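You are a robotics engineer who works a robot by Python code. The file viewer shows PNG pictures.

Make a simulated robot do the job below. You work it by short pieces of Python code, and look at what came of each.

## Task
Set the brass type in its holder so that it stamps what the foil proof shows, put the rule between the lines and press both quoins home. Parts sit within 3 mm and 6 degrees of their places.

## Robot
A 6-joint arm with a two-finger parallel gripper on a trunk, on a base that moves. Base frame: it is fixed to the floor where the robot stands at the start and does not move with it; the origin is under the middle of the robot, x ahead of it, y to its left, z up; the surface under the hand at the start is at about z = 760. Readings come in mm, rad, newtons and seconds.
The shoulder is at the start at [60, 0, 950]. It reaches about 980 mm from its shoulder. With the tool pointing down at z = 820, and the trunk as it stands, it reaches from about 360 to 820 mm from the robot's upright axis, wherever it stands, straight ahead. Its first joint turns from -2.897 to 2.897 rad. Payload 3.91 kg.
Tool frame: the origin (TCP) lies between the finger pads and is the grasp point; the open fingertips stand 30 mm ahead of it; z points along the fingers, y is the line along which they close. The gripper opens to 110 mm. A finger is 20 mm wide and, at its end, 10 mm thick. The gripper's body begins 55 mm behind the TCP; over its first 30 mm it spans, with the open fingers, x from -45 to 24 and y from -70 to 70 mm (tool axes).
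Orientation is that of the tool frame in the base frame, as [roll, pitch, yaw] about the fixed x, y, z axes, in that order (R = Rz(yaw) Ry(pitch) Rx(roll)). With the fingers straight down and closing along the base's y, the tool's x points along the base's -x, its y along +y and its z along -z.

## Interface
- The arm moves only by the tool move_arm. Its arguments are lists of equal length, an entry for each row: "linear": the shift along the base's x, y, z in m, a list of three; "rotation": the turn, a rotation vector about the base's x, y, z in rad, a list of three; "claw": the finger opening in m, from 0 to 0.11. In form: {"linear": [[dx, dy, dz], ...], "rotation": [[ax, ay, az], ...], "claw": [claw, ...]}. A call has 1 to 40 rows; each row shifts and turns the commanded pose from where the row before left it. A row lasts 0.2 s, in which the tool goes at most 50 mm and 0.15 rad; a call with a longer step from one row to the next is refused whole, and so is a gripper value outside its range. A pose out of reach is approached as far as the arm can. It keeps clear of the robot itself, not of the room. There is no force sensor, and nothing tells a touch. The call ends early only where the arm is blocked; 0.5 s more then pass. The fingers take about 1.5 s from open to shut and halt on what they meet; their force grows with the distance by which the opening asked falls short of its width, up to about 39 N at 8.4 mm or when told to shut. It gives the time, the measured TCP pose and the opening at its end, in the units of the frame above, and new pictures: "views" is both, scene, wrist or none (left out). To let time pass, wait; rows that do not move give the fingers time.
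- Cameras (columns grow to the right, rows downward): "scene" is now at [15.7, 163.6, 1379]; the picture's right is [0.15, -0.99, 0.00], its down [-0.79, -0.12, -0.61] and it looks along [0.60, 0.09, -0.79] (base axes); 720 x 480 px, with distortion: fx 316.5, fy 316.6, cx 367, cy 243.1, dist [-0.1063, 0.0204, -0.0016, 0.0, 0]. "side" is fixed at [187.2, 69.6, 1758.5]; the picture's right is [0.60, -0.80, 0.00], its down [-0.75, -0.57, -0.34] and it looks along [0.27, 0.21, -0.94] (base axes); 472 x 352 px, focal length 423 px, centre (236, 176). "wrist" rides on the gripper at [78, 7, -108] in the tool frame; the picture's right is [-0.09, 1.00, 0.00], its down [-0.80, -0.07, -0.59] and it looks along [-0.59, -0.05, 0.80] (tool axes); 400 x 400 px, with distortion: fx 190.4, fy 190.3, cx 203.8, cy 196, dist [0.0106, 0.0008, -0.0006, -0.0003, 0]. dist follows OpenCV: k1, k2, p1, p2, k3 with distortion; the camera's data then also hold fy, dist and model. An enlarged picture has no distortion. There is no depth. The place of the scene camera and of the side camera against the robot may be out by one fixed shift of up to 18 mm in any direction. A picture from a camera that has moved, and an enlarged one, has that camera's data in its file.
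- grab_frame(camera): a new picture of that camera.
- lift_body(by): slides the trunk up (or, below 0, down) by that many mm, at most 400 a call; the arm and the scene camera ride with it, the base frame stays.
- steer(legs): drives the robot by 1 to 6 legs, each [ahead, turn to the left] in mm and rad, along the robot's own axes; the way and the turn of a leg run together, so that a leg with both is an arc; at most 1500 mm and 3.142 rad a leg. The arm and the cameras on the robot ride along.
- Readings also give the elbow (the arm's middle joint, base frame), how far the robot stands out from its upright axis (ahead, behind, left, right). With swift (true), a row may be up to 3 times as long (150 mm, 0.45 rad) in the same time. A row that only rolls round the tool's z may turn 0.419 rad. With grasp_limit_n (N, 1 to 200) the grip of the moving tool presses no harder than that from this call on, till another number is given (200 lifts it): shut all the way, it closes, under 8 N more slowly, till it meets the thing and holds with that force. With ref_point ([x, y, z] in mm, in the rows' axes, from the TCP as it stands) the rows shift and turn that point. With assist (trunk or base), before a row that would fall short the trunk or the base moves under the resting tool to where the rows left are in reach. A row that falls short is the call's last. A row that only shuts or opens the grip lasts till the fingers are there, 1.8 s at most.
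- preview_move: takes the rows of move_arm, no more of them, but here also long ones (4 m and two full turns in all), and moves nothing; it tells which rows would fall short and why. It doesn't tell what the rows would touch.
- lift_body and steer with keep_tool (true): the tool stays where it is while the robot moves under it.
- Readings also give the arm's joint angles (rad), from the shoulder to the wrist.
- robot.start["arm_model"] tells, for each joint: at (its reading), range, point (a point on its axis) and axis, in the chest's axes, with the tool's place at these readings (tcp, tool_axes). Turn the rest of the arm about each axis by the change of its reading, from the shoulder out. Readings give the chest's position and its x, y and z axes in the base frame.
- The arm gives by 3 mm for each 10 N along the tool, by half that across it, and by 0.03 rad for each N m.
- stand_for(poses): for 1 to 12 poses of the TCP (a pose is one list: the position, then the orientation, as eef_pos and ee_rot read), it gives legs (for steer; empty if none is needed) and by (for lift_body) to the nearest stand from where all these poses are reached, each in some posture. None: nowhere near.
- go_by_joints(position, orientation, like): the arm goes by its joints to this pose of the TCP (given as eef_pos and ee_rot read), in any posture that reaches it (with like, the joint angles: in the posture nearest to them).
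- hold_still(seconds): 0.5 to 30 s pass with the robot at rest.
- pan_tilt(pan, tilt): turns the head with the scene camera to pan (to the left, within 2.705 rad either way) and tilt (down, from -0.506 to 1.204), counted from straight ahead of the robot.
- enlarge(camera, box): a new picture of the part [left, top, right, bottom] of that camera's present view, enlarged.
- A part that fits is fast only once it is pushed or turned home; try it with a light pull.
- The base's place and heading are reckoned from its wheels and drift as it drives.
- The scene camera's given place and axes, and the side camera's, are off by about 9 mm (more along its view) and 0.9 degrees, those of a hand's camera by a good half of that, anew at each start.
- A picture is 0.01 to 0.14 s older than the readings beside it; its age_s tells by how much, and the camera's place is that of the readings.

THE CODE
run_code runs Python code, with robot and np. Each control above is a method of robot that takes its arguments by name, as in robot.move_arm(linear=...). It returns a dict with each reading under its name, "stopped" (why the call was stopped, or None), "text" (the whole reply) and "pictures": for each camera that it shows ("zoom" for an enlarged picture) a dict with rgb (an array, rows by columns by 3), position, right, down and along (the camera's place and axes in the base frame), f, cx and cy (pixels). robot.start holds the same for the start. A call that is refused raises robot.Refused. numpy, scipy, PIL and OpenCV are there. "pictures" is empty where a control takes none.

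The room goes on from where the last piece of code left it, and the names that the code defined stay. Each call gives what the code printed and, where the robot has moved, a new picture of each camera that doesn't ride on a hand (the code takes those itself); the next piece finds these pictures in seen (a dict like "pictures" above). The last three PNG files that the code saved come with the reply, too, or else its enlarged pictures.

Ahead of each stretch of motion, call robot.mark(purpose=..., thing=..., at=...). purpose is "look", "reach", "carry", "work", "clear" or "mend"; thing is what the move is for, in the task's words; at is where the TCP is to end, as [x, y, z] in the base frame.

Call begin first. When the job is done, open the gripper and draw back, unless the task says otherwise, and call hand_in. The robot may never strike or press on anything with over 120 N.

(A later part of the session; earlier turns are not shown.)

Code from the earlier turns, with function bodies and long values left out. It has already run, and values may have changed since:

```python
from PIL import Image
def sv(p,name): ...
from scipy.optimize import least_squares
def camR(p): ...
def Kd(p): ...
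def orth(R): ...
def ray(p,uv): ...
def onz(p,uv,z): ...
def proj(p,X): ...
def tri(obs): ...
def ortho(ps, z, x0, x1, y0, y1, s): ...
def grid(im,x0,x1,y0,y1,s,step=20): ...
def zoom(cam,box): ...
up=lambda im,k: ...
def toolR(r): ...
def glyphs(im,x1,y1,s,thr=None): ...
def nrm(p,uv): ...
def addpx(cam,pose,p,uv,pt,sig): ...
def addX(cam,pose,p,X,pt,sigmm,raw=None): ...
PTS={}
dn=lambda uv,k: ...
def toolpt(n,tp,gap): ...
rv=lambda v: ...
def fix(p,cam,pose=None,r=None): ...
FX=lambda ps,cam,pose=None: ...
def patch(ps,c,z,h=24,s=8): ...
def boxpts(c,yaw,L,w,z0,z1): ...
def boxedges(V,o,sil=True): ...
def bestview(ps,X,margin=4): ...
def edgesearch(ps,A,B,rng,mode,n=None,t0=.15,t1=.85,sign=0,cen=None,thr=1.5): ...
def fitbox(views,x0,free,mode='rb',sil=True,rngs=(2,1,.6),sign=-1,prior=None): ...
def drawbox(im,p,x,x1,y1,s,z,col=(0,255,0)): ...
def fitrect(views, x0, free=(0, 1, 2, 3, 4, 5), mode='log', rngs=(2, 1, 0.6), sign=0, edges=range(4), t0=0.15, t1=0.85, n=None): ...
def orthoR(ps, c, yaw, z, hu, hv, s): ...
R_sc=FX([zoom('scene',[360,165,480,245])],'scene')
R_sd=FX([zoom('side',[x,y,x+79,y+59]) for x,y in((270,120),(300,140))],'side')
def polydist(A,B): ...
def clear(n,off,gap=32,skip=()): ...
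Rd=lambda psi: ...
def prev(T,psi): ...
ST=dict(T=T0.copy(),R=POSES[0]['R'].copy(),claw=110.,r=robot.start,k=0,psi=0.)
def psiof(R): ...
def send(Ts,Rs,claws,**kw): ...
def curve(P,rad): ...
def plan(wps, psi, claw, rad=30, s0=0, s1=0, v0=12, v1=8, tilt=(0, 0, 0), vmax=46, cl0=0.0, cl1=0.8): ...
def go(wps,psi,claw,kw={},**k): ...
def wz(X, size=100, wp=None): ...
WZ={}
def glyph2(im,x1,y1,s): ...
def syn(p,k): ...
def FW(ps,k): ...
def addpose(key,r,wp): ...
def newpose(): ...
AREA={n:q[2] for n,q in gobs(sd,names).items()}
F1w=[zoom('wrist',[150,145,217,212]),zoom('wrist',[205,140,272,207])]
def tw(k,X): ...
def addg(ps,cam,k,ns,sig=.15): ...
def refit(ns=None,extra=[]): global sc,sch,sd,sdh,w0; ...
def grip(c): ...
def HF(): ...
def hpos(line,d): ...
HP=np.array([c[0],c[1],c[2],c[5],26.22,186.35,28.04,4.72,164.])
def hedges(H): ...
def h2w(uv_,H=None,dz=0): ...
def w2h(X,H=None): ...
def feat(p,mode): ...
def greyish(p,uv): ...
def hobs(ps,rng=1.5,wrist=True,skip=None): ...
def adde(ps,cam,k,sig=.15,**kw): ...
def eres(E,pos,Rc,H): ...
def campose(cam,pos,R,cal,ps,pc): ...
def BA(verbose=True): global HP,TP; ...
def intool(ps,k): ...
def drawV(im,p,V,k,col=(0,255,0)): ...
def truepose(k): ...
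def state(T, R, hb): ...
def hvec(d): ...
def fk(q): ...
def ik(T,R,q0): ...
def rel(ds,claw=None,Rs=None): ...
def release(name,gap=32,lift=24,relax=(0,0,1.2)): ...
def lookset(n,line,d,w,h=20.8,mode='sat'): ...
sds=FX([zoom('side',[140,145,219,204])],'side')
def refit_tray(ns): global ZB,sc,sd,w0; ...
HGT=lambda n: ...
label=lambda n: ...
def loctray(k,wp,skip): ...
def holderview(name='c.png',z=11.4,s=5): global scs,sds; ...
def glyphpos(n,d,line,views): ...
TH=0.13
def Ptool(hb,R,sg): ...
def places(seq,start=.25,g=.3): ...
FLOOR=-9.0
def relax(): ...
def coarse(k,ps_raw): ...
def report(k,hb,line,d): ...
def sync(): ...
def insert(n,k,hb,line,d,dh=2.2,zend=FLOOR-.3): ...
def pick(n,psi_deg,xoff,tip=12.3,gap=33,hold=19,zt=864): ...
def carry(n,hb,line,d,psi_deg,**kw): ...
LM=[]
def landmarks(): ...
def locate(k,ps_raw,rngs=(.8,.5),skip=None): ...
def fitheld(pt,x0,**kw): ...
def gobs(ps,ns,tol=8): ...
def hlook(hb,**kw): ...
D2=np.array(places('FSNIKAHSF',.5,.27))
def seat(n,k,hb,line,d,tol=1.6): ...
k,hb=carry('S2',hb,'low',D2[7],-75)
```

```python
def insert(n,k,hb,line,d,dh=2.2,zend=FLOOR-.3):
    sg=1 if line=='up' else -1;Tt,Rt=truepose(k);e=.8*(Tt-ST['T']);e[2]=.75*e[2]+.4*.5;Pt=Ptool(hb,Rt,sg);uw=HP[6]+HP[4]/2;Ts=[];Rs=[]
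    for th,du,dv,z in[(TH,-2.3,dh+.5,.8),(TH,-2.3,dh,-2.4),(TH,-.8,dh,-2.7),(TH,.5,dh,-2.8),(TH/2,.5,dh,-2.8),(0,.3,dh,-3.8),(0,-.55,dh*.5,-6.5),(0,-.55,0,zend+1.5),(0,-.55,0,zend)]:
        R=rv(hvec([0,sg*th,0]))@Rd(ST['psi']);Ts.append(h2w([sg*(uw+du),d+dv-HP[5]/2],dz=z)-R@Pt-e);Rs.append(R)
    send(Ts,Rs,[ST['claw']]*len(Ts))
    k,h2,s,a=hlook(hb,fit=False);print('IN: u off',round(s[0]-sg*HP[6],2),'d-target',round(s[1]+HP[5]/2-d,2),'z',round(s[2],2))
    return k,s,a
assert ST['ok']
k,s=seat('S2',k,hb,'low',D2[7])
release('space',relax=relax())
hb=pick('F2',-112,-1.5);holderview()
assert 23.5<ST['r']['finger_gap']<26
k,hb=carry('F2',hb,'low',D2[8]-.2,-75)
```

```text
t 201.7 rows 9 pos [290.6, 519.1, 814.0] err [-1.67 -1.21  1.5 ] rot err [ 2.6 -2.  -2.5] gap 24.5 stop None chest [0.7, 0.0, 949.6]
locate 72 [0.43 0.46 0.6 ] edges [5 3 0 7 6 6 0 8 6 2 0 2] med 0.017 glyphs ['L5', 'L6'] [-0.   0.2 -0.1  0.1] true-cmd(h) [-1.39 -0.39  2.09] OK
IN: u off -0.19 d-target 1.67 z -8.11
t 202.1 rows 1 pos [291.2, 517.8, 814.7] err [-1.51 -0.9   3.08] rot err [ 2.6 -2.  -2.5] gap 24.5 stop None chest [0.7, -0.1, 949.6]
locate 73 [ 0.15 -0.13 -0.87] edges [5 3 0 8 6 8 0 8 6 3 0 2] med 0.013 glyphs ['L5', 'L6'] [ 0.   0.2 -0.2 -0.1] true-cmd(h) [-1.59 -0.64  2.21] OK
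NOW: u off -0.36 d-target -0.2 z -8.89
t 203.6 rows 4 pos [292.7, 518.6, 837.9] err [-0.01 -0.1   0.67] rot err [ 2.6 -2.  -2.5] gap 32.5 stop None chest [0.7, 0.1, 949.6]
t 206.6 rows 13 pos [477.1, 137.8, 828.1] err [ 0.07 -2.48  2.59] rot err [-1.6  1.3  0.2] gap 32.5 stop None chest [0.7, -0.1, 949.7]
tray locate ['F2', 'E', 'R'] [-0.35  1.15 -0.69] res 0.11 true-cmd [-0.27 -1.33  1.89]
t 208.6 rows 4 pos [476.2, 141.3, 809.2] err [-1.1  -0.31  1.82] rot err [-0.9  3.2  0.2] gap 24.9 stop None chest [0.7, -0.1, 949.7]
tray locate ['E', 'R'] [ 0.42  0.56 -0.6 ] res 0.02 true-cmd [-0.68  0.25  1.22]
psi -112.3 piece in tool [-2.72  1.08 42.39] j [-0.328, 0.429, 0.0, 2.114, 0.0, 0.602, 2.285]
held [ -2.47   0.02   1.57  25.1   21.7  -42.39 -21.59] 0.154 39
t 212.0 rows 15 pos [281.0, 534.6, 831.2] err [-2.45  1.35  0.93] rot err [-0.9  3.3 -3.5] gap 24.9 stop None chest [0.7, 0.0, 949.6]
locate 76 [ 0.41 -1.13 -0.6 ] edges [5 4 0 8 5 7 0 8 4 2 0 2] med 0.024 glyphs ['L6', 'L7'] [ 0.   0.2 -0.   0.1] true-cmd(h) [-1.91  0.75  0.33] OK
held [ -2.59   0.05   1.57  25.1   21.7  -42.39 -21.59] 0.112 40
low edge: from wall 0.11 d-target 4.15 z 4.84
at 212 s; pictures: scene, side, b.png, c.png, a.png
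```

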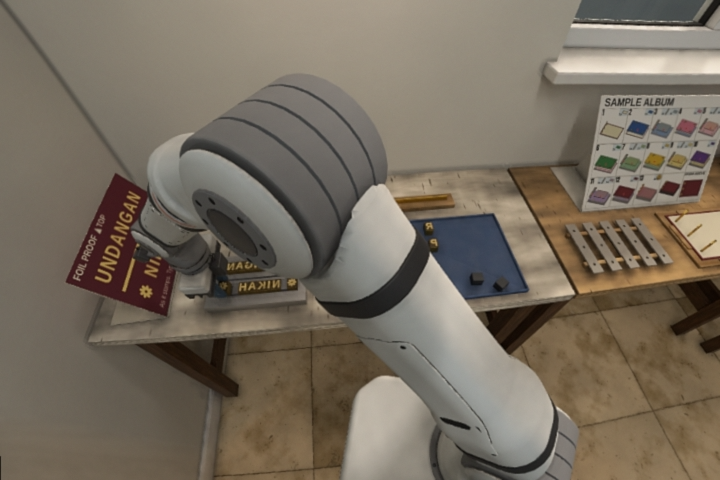

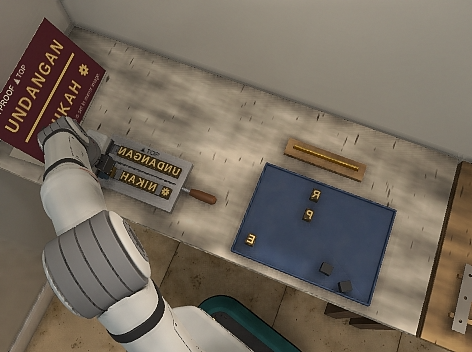

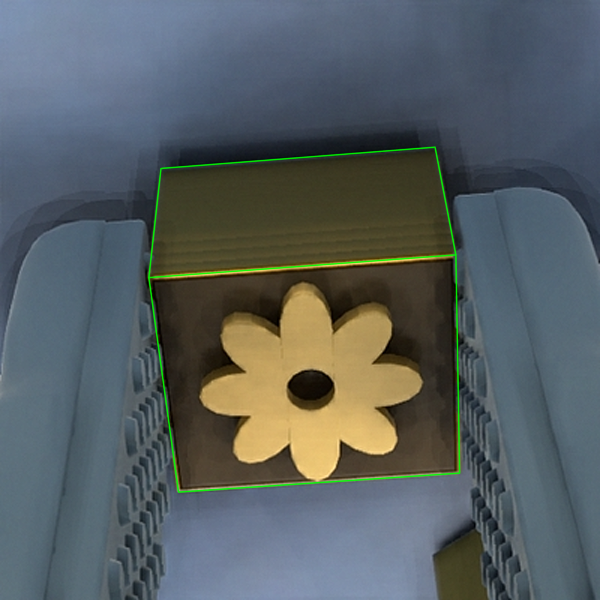

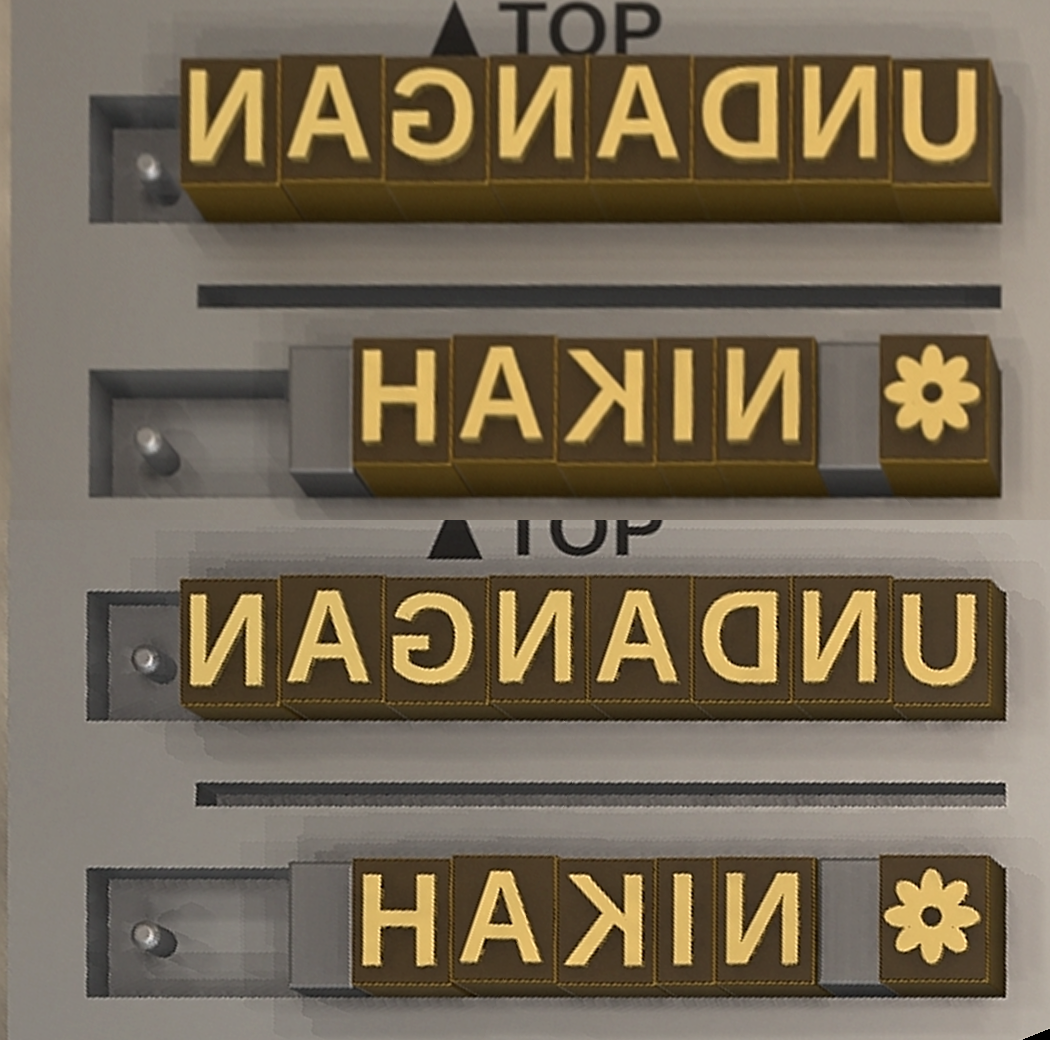

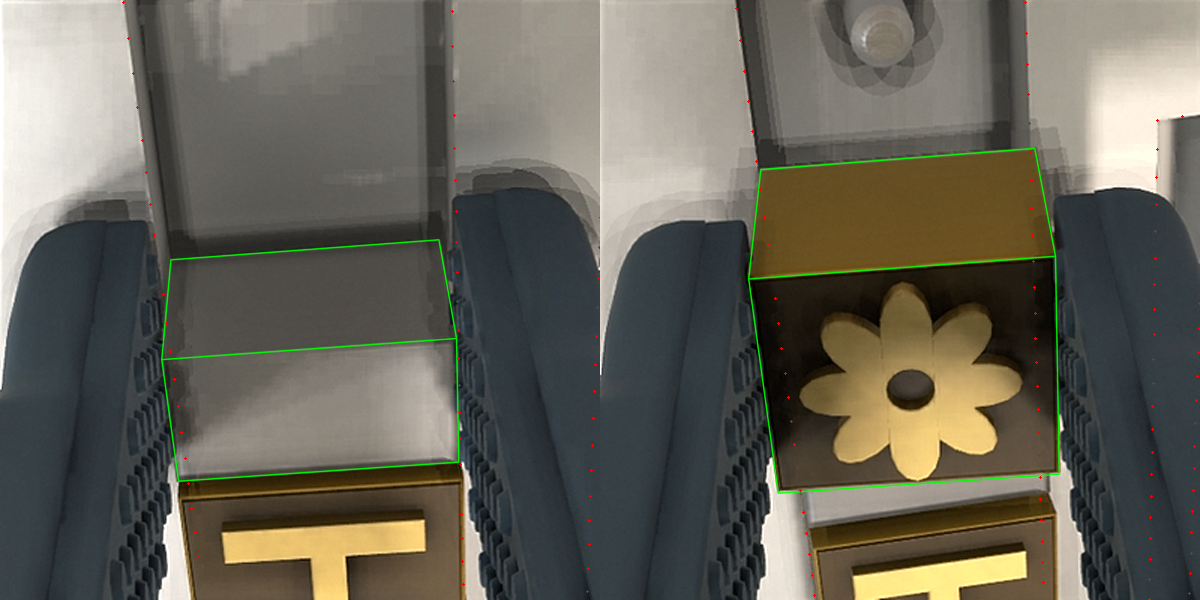

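```python
assert ST['ok']
k,s=seat('F2',k,hb,'low',D2[8]-.2,tol=.6)
release('flower',relax=relax())
R_sc=FX([p['raw'] for p in R_sc],'scene');R_sd=FX([p['raw'] for p in R_sd],'side')
Image.fromarray(np.vstack([orthoR(ps,[630,138],np.radians(15.3),788,30,110,6) for ps in (R_sc,R_sd)])).save('b.png')
```

```text
t 214.3 rows 9 pos [288.1, 530.2, 815.6] err [-1.68 -0.58  0.79] rot err [ 8.5  2.9 -2.5] gap 24.9 stop None chest [0.6, 0.1, 949.6]
locate 77 [0.64 0.12 0.3 ] edges [5 3 0 8 5 5 0 8 4 0 0 2] med 0.02 glyphs ['L5', 'L6'] [-0.4  0.3 -0.   0.1] true-cmd(h) [-1.13 -0.17  1.1 ] OK
IN: u off 0.35 d-target -0.46 z -8.61
t 215.8 rows 4 pos [289.3, 531.0, 839.5] err [-0.48  0.22  0.2 ] rot err [-1.6  2.2 -3.5] gap 31.7 stop None chest [0.7, 0.1, 949.6]
at 216 s; pictures: scene, side, a.png, b.png
```

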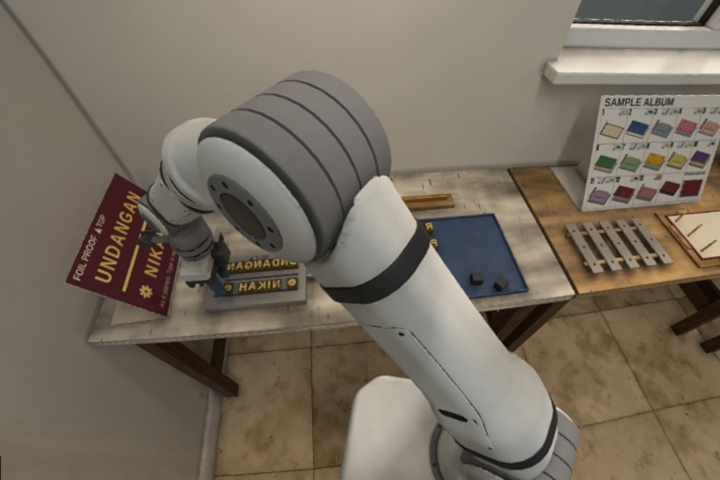

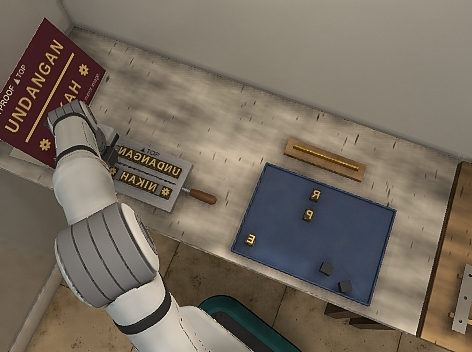

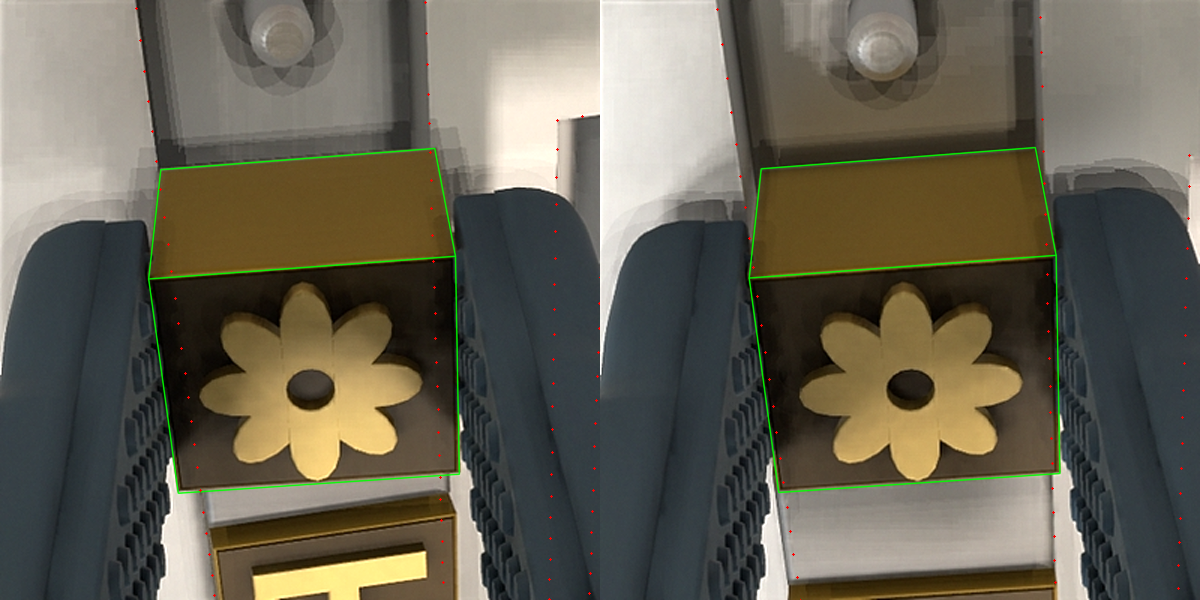

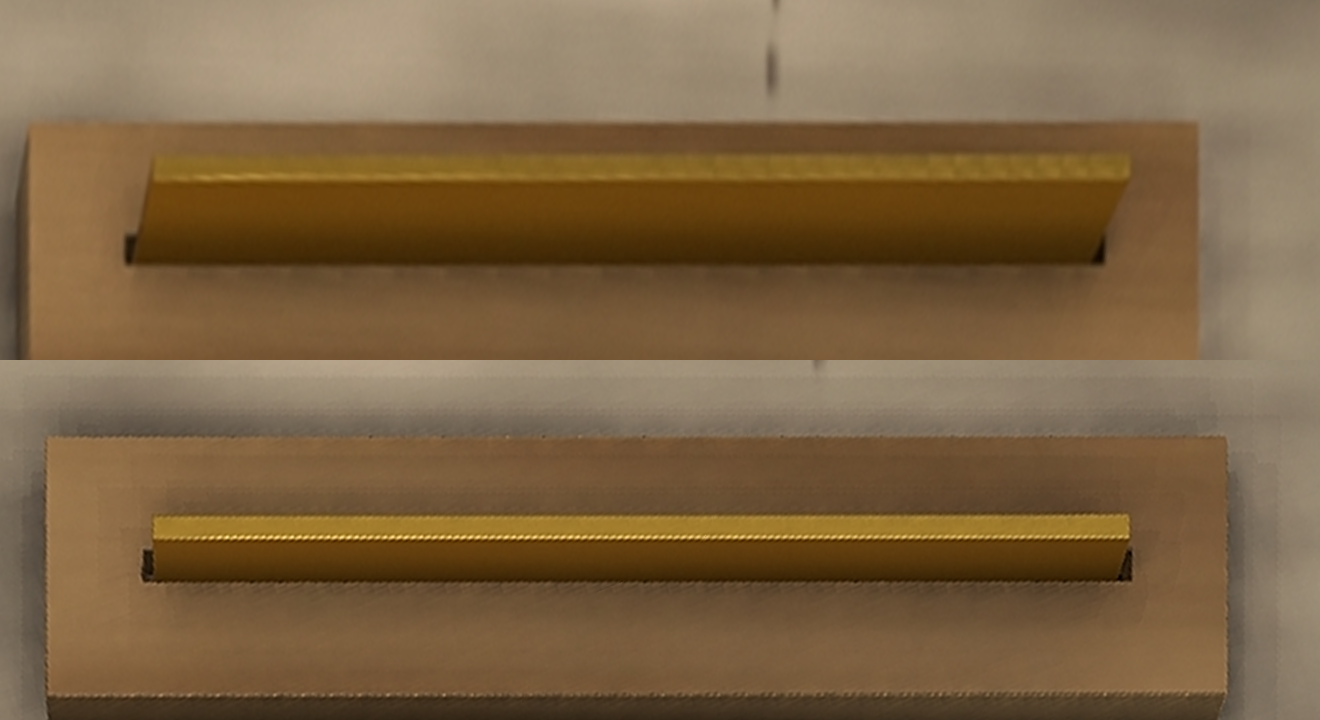

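```python
c0=np.array([630,138])+rv([0,0,np.radians(15.3)])[:2,:2]@[2.1,3.1]
RX,e,m=fitrect([R_sc,R_sd],[c0[0],c0[1],np.radians(15.3),4.0,162.6,788],rngs=(1,.6));print(RX,np.degrees(RX[2]),e,m)
c1=np.array([630,138])+rv([0,0,np.radians(15.3)])[:2,:2]@[2.1,3.1]
SX,e,m=fitrect([R_sc,R_sd],[c1[0],c1[1],np.radians(15.3),43.5,199,775.4],rngs=(2.5,1,.6));print(SX,np.degrees(SX[2]),e,m)
pt=intool(FW([F1w[0]],1),1)[0]
for uv_ in[(320,162),(280,162),(230,167),(200,195),(165,342),(100,358),(60,490)]:
    d=ray(pt,dn(uv_,1.5))[0];o=pt['position'];print((o+d*(9.5-o[0])/d[0]).round(1),(o+d*(5-o[0])/d[0]).round(1))
psi=RX[2]-np.pi/2;Tg=np.r_[RX[:2],RX[5]-8.5+30]
robot.mark(purpose='reach',thing='rule',at=[float(t) for t in Tg])
go([np.r_[ST['T'][:2],864],np.r_[Tg[:2],864],Tg+[0,0,15]],psi,16,s0=5,s1=12,v0=18,v1=5)
k,wp=newpose();sv(wp,'a.png')
RV=boxpts(RX[:2],RX[2],RX[3],RX[4],RX[5]-12.7,RX[5])
ur=np.array([np.cos(RX[2]),np.sin(RX[2]),0]);vr=np.array([-ur[1],ur[0],0])
WZ[k]=wz([np.r_[RX[:2],RX[5]]+vr*t+ur*a for t in(0,20,40,60,81,98) for a in(-20,0,20)],wp=wp,size=80)
Image.fromarray(orthoR(FW(WZ[k],k),RX[:2]+vr[:2]*45,RX[2],RX[5],30,65,9)).save('b.png');holderview()
```

```text
[631.3504 141.86     0.2688   3.9414 163.1214 787.6596] 15.400020137889426 0.04242600814020884 271
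[631.3833 141.5995   0.2687  43.8028 199.7671 773.3054] 15.394806658406992 0.05349216770072951 384
[  9.5  17.3 -29.6] [  5.   18.7 -38.7]
[  9.5  20.9 -30.2] [  5.   22.4 -39.4]
[  9.5  25.2 -30. ] [  5.   27.1 -39.1]
[  9.5  27.1 -25.2] [  5.   29.2 -34. ]
[ 9.5 26.6 -2.4] [ 5.  28.6 -9.6]
[ 9.5 31.1 -0.9] [ 5.  33.4 -8. ]
[ 9.5 30.9 14.8] [ 5.  33.2  8.7]
t 219.3 rows 15 pos [628.8, 140.8, 824.5] err [-2.55 -1.06  0.34] rot err [-1.1  0.3 -4.6] gap 16.0 stop None chest [0.7, -0.1, 949.7]
at 219 s; pictures: scene, side, a.png, b.png, c.png
```

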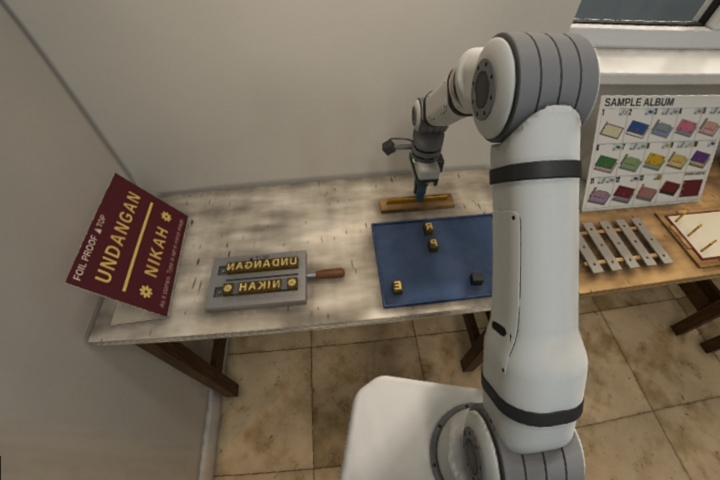

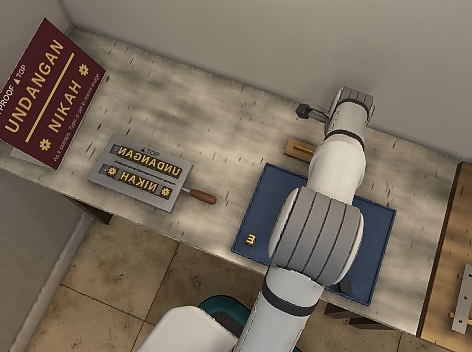

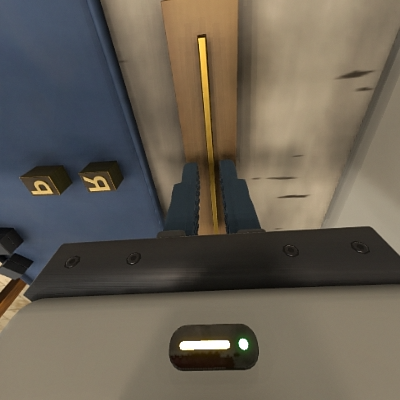

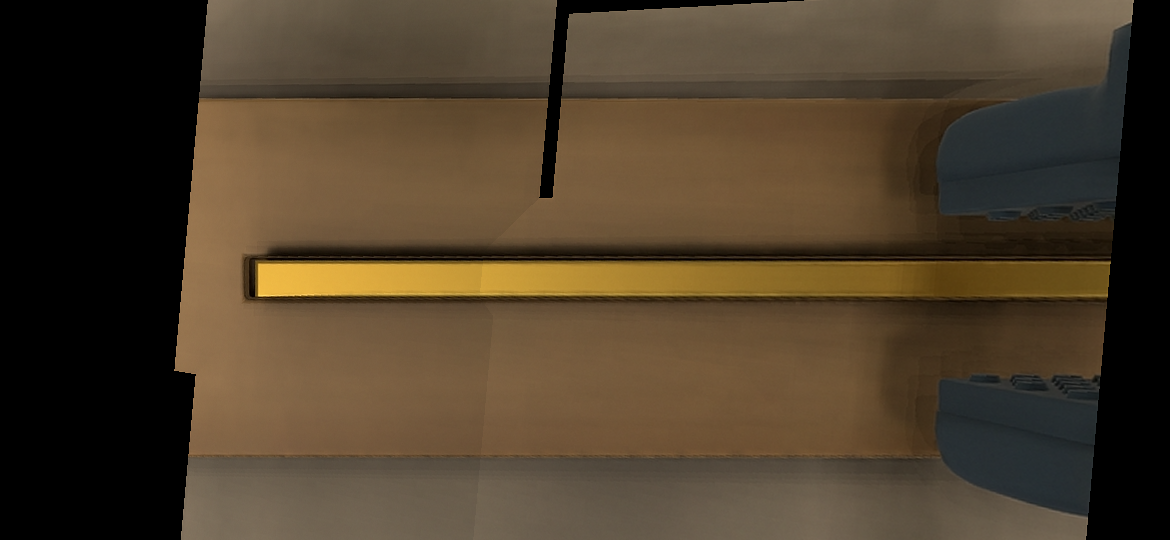

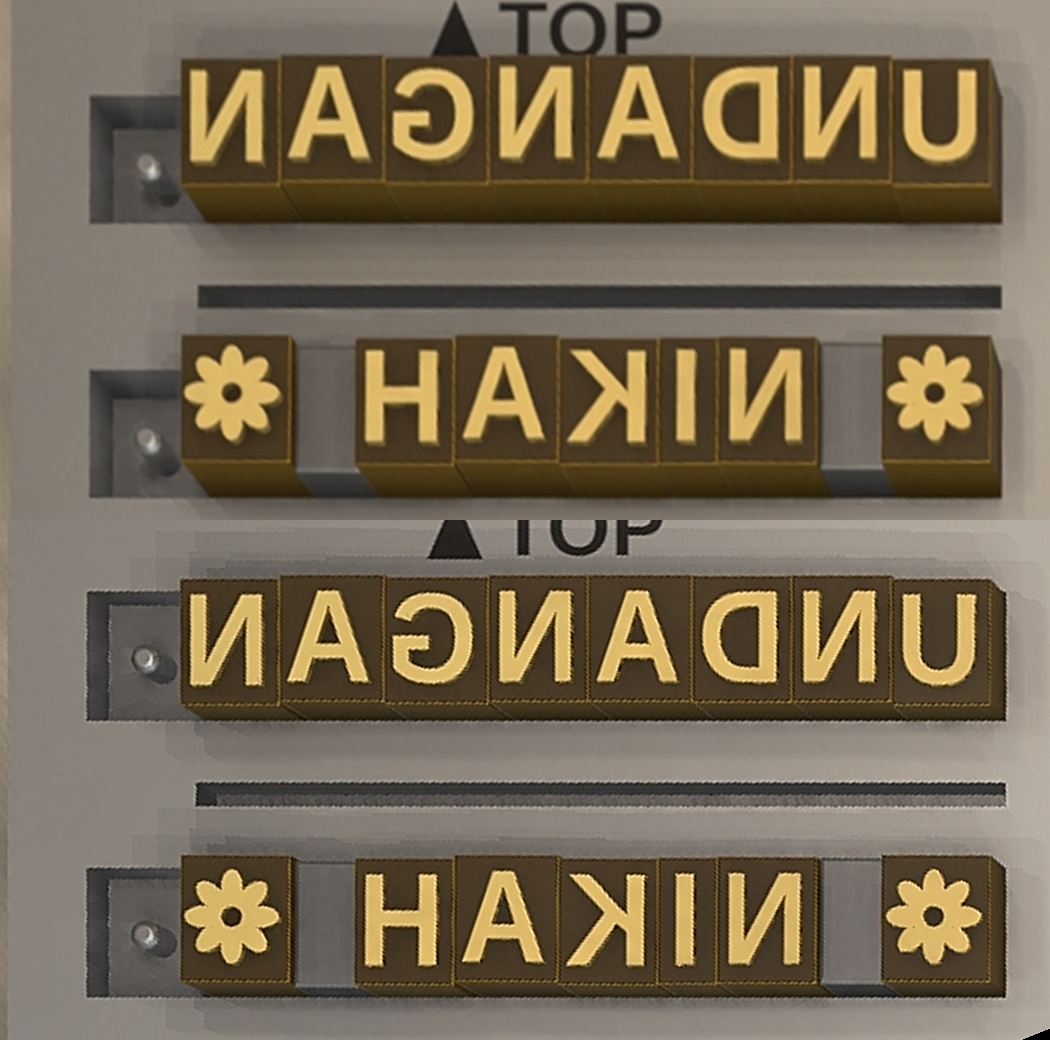

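```python
ZR=WZ[k];loctray(k,wp,None)
x,e,m=fitrect([FW(ZR,k)],RX,free=(0,1,2),rngs=(1.5,.5),edges=(0,1,3),mode='lin',sign=-1,n=30,t0=.03,t1=.97);print(x-RX,e,m)
err=truepose(k)[0]-ST['T']-np.r_[x[:2]-RX[:2],0];print(err)
T1=Tg-err*[.9,.9,.6];R=ST['R']
send([T1+[0,0,8],T1+[0,0,2.5],T1],[R]*3,[16]*3)
k,wp=newpose();loctray(k,wp,None)
ZR=wz([np.r_[RX[:2],RX[5]]+vr*t+ur*a for t in(10,30,50,70,85) for a in(-8,0,8)],wp=wp,size=80)
x,e,m=fitrect([FW(ZR,k)],RX,free=(0,1,2),rngs=(1.5,.5),edges=(0,1,3),mode='lin',sign=-1,n=30,t0=.03,t1=.97);print(x-RX,e,m)
Tt,Rt=truepose(k);b=Rt.T@(np.r_[x[:2],x[5]]-Tt);print('rule top centre in tool',b,'yaw',(x[2]-np.pi/2-psiof(Rt))*1e3)
if abs(b[1])<1.0: grip(0)
```

```text
tray locate ['R', 'P'] [ 0.64 -0.24  0.21] res 0.06 true-cmd [-1.91 -1.3   0.55]
[-0.2443 -0.6583 -0.0014  0.      0.      0.    ] 0.006243055196409241 64
[-1.6691 -0.6408  0.5547]
t 220.3 rows 3 pos [631.3, 140.9, 810.2] err [-1.55 -1.54  1.37] rot err [-1.1  0.3 -4.6] gap 16.0 stop None chest [0.8, -0.1, 949.6]
tray locate ['R', 'P'] [-0.31  0.63 -0.06] res 0.02 true-cmd [-1.86 -0.9   1.31]
[-0.0688 -0.4831 -0.001   0.      0.      0.    ] 0.01941423918683884 70
rule top centre in tool [-0.1978  0.2589 22.4795] yaw 4.518374257583391
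t 221.1 rows 1 pos [631.4, 140.9, 810.0] err [-1.45 -1.54  1.17] rot err [-1.1  0.3 -4.6] gap 3.3 stop None chest [0.8, -0.1, 949.6]
at 221 s; pictures: scene, side, 675_zoom.png, 676_zoom.png, 677_zoom.png
```

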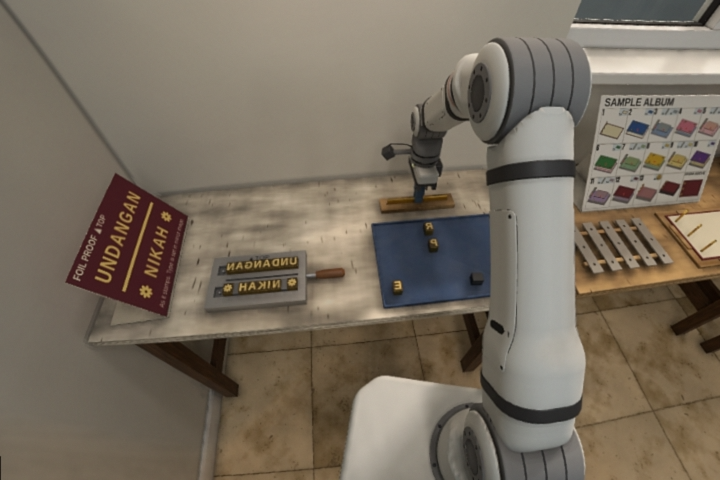

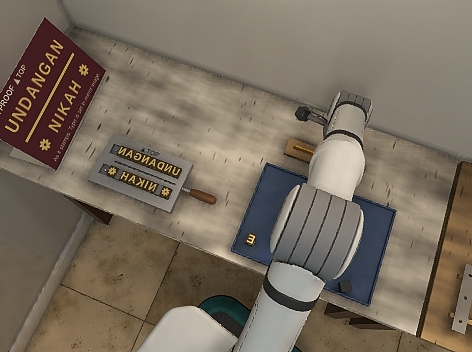

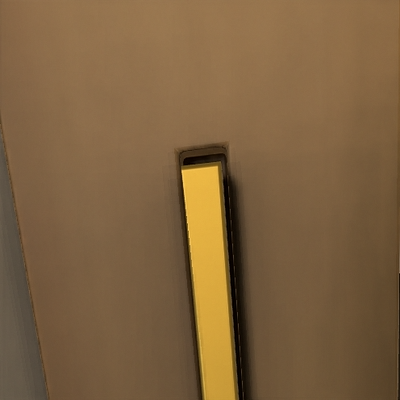

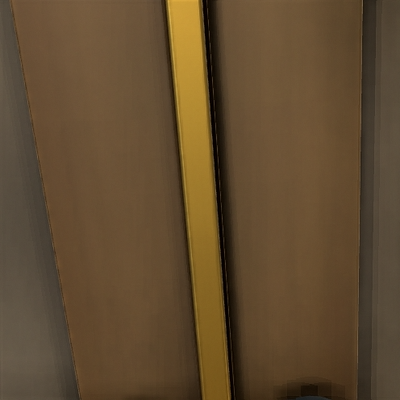

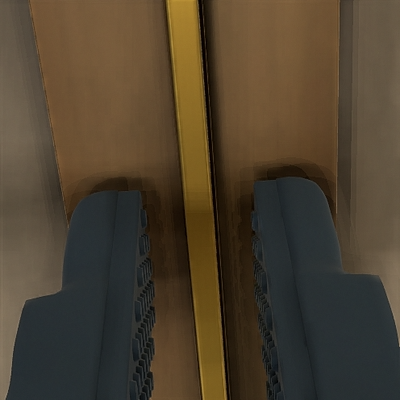

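```python
PH=0.04;RL=163.1;RH=22.3
Pr=np.array([-0.2+RL/2,0,22.4+RH])   # left bottom corner in the tool frame
psi=HP[2]-np.pi/2;tilt=hvec([-PH,0,0]);R=rv(tilt)@Rd(psi);vend=-HP[5]/2+HP[8]
T=h2w([0,vend-3.0],dz=4.5)-R@Pr
robot.mark(purpose='carry',thing='rule',at=[float(t) for t in h2w([0,vend-HP[8]/2],dz=FLOOR+Pr[2])])
go([np.r_[ST['T'][:2],874],np.r_[T[:2],874],T],psi,0,s0=25,s1=20,tilt=tilt,v0=3,v1=4,rad=28)
def rlook():
    k,wp=newpose();Tt,Rt=truepose(k)
    pts=[h2w([a,b]) for a in(-41,0,41) for b in(0,25,50,71,93)]+[PTS['g'+n] for n in LM[4:]]
    X=np.array(pts);cc=(X-wp['position'])@camR(wp);X=X[(cc[:,2]>0)&(cc[:,1]/cc[:,2]<.19)]
    WZ[k]=wz(X,wp=wp,size=100);locate(k,WZ[k],skip=lambda i,X:i in(8,9,11))
    B=[zoom('wrist',[170,y,237,y+67]) for y in(5,55,110)]
    Image.fromarray(np.clip(np.hstack([p['rgb'] for p in B])*1.3,0,255).astype(np.uint8)).save('a.png')
    return k,B
k,B=rlook();Tt,Rt=truepose(k);print(w2h(Tt+Rt@Pr),vend)
scs=FX([zoom('scene',[205,235,325,315])],'scene');sv(scs[0],'b.png')
```

```text
t 224.8 rows 16 pos [333.2, 469.4, 835.1] err [-1.17  1.14  0.57] rot err [ 3.4  2.6 -4.5] gap 3.2 stop None chest [0.8, 0.1, 949.6]
locate 80 [ 0.36  0.78 -0.4 ] edges [2 5 0 0 1 2 0 0 0 0 0 0] med 0.049 glyphs ['L4', 'L5', 'L6', 'L7'] [-0.  -0.1  0.  -0.  -0.  -0.2 -0.3  0.2] true-cmd(h) [-0.27  2.07  0.17] DOUBT
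[ 0.1462 70.2512  5.0617] 70.95226317187401
at 225 s; pictures: scene, side, a.png, b.png
```

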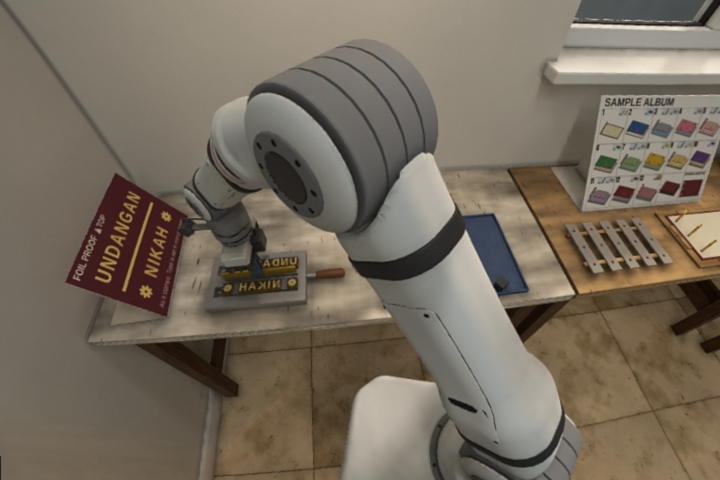

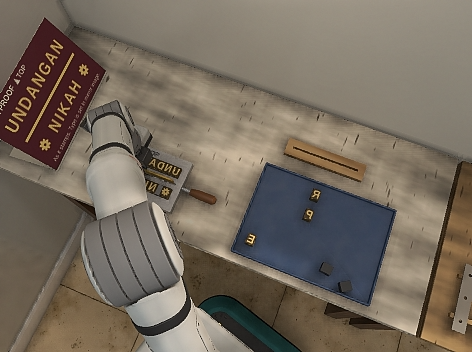

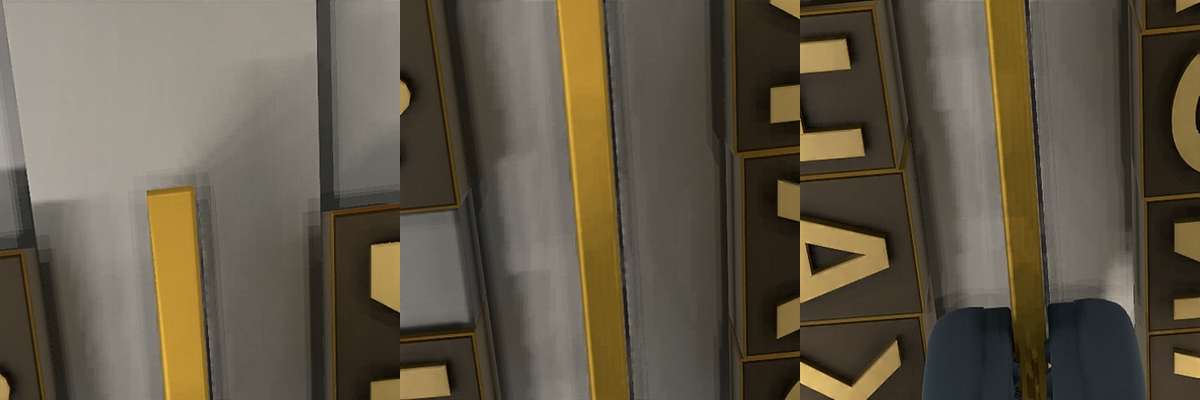

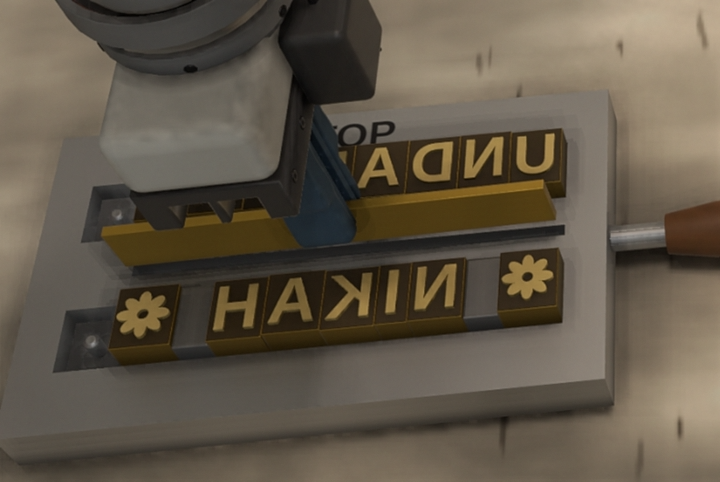

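```python
for i,(n,src,d) in enumerate(zip('FNIKAHF',['F1','N3','I','K','A2','H','F2'],D2[[0,2,3,4,5,6,8]])):
    key='M%d'%i;PTS['g'+key]=h2w([-HP[6],d-.5-HP[5]/2],dz=13.4);AREA[key]=AREA[src]
    q=gobs(sds,[key])[key];PTS['g'+key][:2]=q[:2];LM.append(key);print(n,(w2h(PTS['g'+key])+[HP[6],HP[5]/2,0]).round(2),round(q[2]/AREA[key],2))
def rlook():
    k,wp=newpose()
    pts=[h2w([a,b]) for a in(-41,-15,15,41) for b in(50,75,93)]+[PTS['g'+n] for n in LM if w2h(PTS['g'+n])[1]>-10]
    X=np.array(pts);cc=(X-wp['position'])@camR(wp);X=X[(cc[:,2]>0)&(cc[:,1]/cc[:,2]<.19)]
    WZ[k]=wz(X,wp=wp,size=110);locate(k,WZ[k],skip=lambda i,X:i in(8,9,11))
    B=[zoom('wrist',[170,y,237,y+67]) for y in(5,55,110)]
    return k,B
def rulebox(y):   # y: x of left end, y offset, z top, pitch, yaw  (flipped tool frame)
    V=boxpts([y[0]-RL/2,0],0,RL,3.95,-RH,0);return V@(rv([0,y[3],0])@rv([0,0,y[4]])).T+[0,y[1],y[2]]
def rfit(k,B,y0,sc_=None):
    pt=intool(FW(B,k),k);y=np.array(y0,float);views=[pt]+([intool(sc_,k)] if sc_ else [])
    for rng in(1.2,.5):
        V=rulebox(y);M=[]
        for ps in views:
            for a,b in boxedges(V,ps[0]['position'],True):
                L=np.linalg.norm(V[a]-V[b])
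                for m in edgesearch(ps,V[a],V[b],rng,'sat',sign=-1,cen=V.mean(0),n=int(max(4,L/4)),t0=.03 if L>50 else .2,t1=.97 if L>50 else .8,thr=5):
                    X=V[a]+(V[b]-V[a])*m[1]
                    if ps is pt and X[0]<18: continue
                    if ps is not pt and (abs(X[0])<25 or X[2]>-25): continue
                    M.append((a,b,m))
        def res(y):
            V=rulebox(y);return np.r_[[(proj(m[0],V[a]+(V[b]-V[a])*m[1])[0]-m[2])@m[3]/m[4] for a,b,m in M],(y[2]-y0[2])*.3,(y[3]-y0[3])*30]
        s=least_squares(res,y,loss='cauchy',f_scale=.15,x_scale=[1,1,1,.01,.01]);y=s.x
    print('rule in hand',y,np.median(np.abs(s.fun)).round(3),len(M))
    V=rulebox(y);ims=[]
    for p in pt:
        im=np.clip(p['rgb']*1.3,0,255).astype(np.uint8);drawV(im,p,V,1);ims.append(im)
    Image.fromarray(np.hstack(ims)).save('a.png')
    return y
def rstate(k,y,T=None,R=None):
    if T is None: T,R=truepose(k)
    V=rulebox(y)*[1,-1,-1];H=w2h(T+V@R.T);L=(H[4]+H[7])/2;Rr=(H[5]+H[6])/2
    print('left bottom: u %.2f, from slot end %.2f, z %.2f | right bottom: u %.2f, from slot end %.2f, z %.2f'%(L[0],vend-L[1],L[2],Rr[0],Rr[1]+HP[5]/2,Rr[2]));return L,Rr
def rscene(k,y):
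    p=FX([zoom('scene',[205,235,325,315])],'scene');im=np.clip(up(p[0]['rgb'],2)*1.3,0,255).astype(np.uint8);drawV(im,intool(p,k)[0],rulebox(y),2);Image.fromarray(im[250:800]).save('b.png');return p
k,B=rlook()
yr=rfit(k,B,[RL/2-.2,0,-22.4,0,0]);rstate(k,yr)
p=rscene(k,yr);yr2=rfit(k,B,yr,p);rstate(k,yr2)
```

```text
F [ 0.32 10.82 13.4 ] 0.99
N [-0.01 44.57 13.4 ] 0.99
I [-0.21 60.49 13.4 ] 1.0
K [-0.38 74.54 13.4 ] 0.98
A [-0.39 96.76 13.4 ] 1.0
H [ -0.28 117.14  13.4 ] 0.99
F [  0.33 150.92  13.4 ] 1.0
locate 81 [ 0.34  0.86 -0.36] edges [3 6 0 0 4 4 0 0 0 0 0 0] med 0.024 glyphs ['L4', 'L5', 'L6', 'L7', 'M4', 'M5', 'M6'] [-0.   0.   0.   0.   0.  -0.1 -0.3  0.3  0.1 -0.1  0.1 -0.1 -0.  -0.2] true-cmd(h) [-0.27  2.15  0.21] DOUBT
rule in hand [ 81.7448   0.126  -22.3898  -0.0001  -0.0007] 0.011 34
left bottom: u 0.09, from slot end 0.22, z 5.11 | right bottom: u -1.09, from slot end 0.76, z 10.81
rule in hand [ 81.6597   0.1007 -20.7752   0.0049  -0.0008] 0.026 68
left bottom: u 0.13, from slot end 0.38, z 6.32 | right bottom: u -1.07, from slot end 0.64, z 12.84
at 225 s; pictures: b.png, a.png
```

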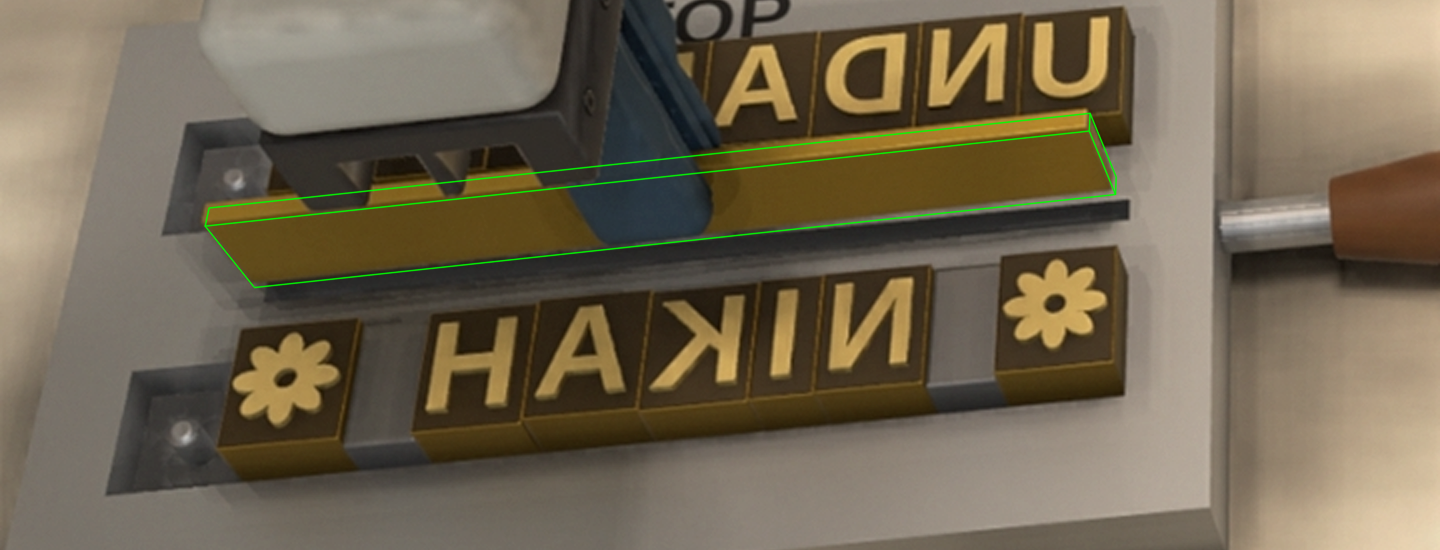

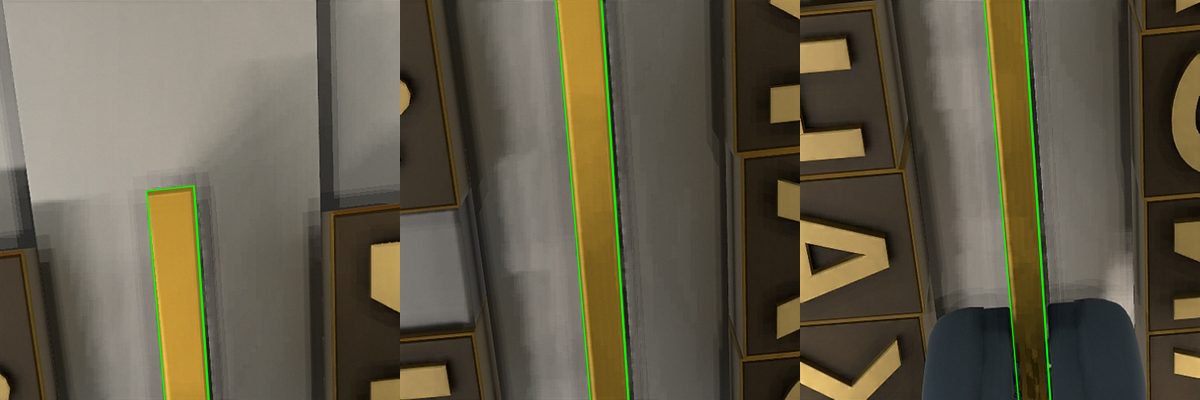

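```python
yr=yr2.copy();yr[1]=.115
def rcorner(y): V=rulebox(y)*[1,-1,-1];return (V[4]+V[7])/2
def rmove(k,rows):
    # rows: (u, from slot end, z, extra pitch, extra yaw) of the left bottom corner
    Tt,Rt=truepose(k);P=rcorner(yr);Ts=[];Rs=[]
    for u_,de,z,dp,dy in rows:
        dR=rv([0,0,dy])@rv(hvec([dp,0,0]));Ts.append(h2w([u_,vend-de],dz=z)-dR@Rt@P+ST['T']-Tt);Rs.append(dR@ST['R'])
    send(Ts,Rs,[0]*len(Ts));ST['psi']=psiof(ST['R'])
L,Rr=rstate(k,yr);dy=(L[0]-Rr[0])/RL
rmove(k,[(0,1.8,3,0,dy),(0,2.0,1.0,0,dy)])
k,B=rlook();yy=rfit(k,B,yr);L,Rr=rstate(k,yr);p=rscene(k,yr)
```

```text
left bottom: u 0.11, from slot end 0.37, z 6.32 | right bottom: u -1.08, from slot end 0.64, z 12.84
t 225.4 rows 2 pos [334.3, 466.9, 831.0] err [-0.95  0.09  1.79] rot err [ 3.2  3.6 -3.9] gap 3.2 stop None chest [0.8, 0.1, 949.6]
locate 82 [-0.18  0.47 -1.11] edges [2 6 0 0 3 4 0 0 0 0 0 0] med 0.026 glyphs ['L4', 'L5', 'L6', 'L7', 'M4', 'M5', 'M6'] [-0.1  0.1 -0.   0.1  0.  -0.  -0.2  0.3  0.  -0.1  0.1 -0.2 -0.1 -0.2] true-cmd(h) [-0.94  0.84  0.68] DOUBT
rule in hand [ 81.7667   0.1001 -20.9025   0.0054  -0.0005] 0.026 34
left bottom: u -0.90, from slot end 3.38, z 1.36 | right bottom: u -0.63, from slot end -2.36, z 8.10
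at 225 s; pictures: scene, side, a.png, b.png
```

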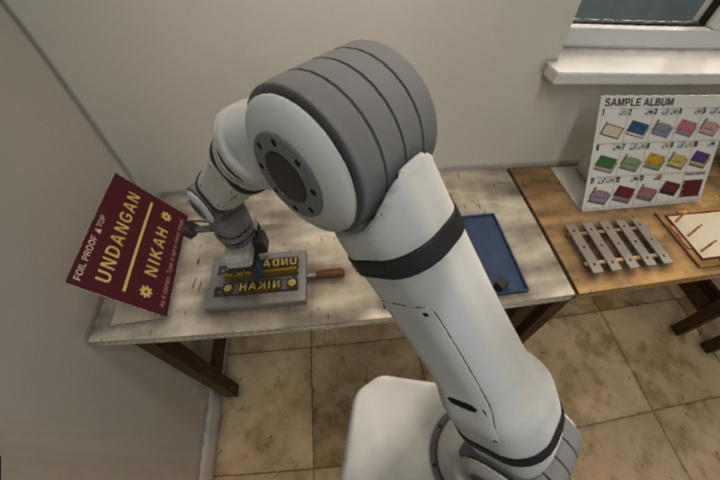

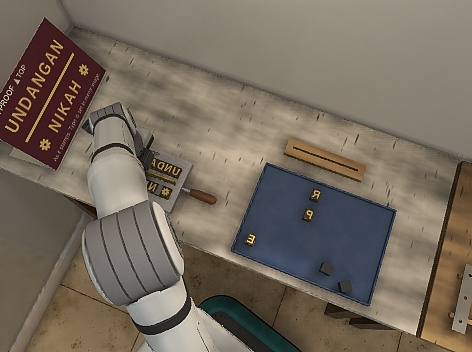

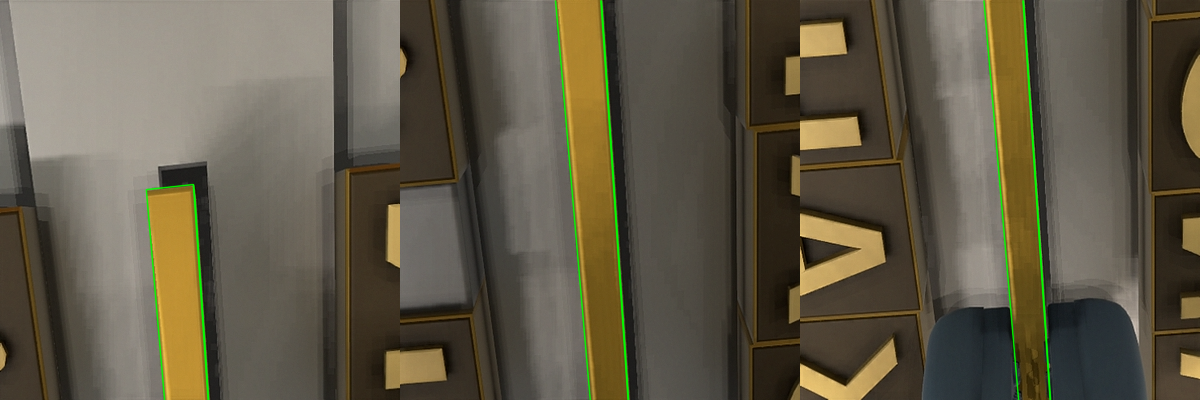

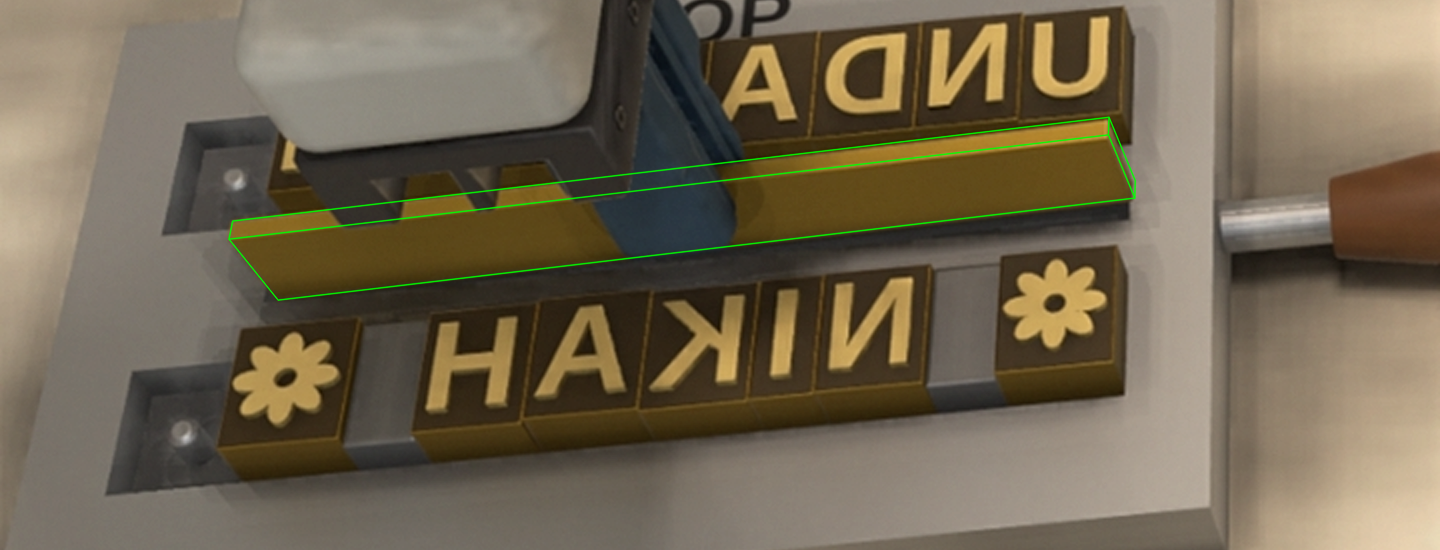

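```python
rmove(k,[(0,2.6,.6,0,0),(0.05,2.2,-2.0,0,0)])
k,B=rlook();yy=rfit(k,B,yr);L,Rr=rstate(k,yr);p=rscene(k,yr)
```

```text
t 226.1 rows 2 pos [334.8, 468.4, 826.8] err [-1.06  0.2   0.95] rot err [ 1.7  5.2 -4. ] gap 3.2 stop None chest [0.8, 0.1, 949.6]
locate 83 [-0.67  0.52 -0.05] edges [3 4 0 0 3 4 0 0 0 0 0 0] med 0.022 glyphs ['L4', 'L5', 'L6', 'L7', 'M4', 'M5', 'M6'] [-0.1  0.1 -0.   0.1  0.1 -0.1 -0.1  0.2  0.  -0.1  0.  -0.1 -0.1 -0.2] true-cmd(h) [-1.47  1.16  0.9 ] DOUBT
rule in hand [ 81.7447   0.1142 -20.8732   0.0052  -0.0013] 0.019 34
left bottom: u -0.48, from slot end 1.89, z -1.80 | right bottom: u -0.20, from slot end -0.87, z 4.99
at 226 s; pictures: scene, side, a.png, b.png
```

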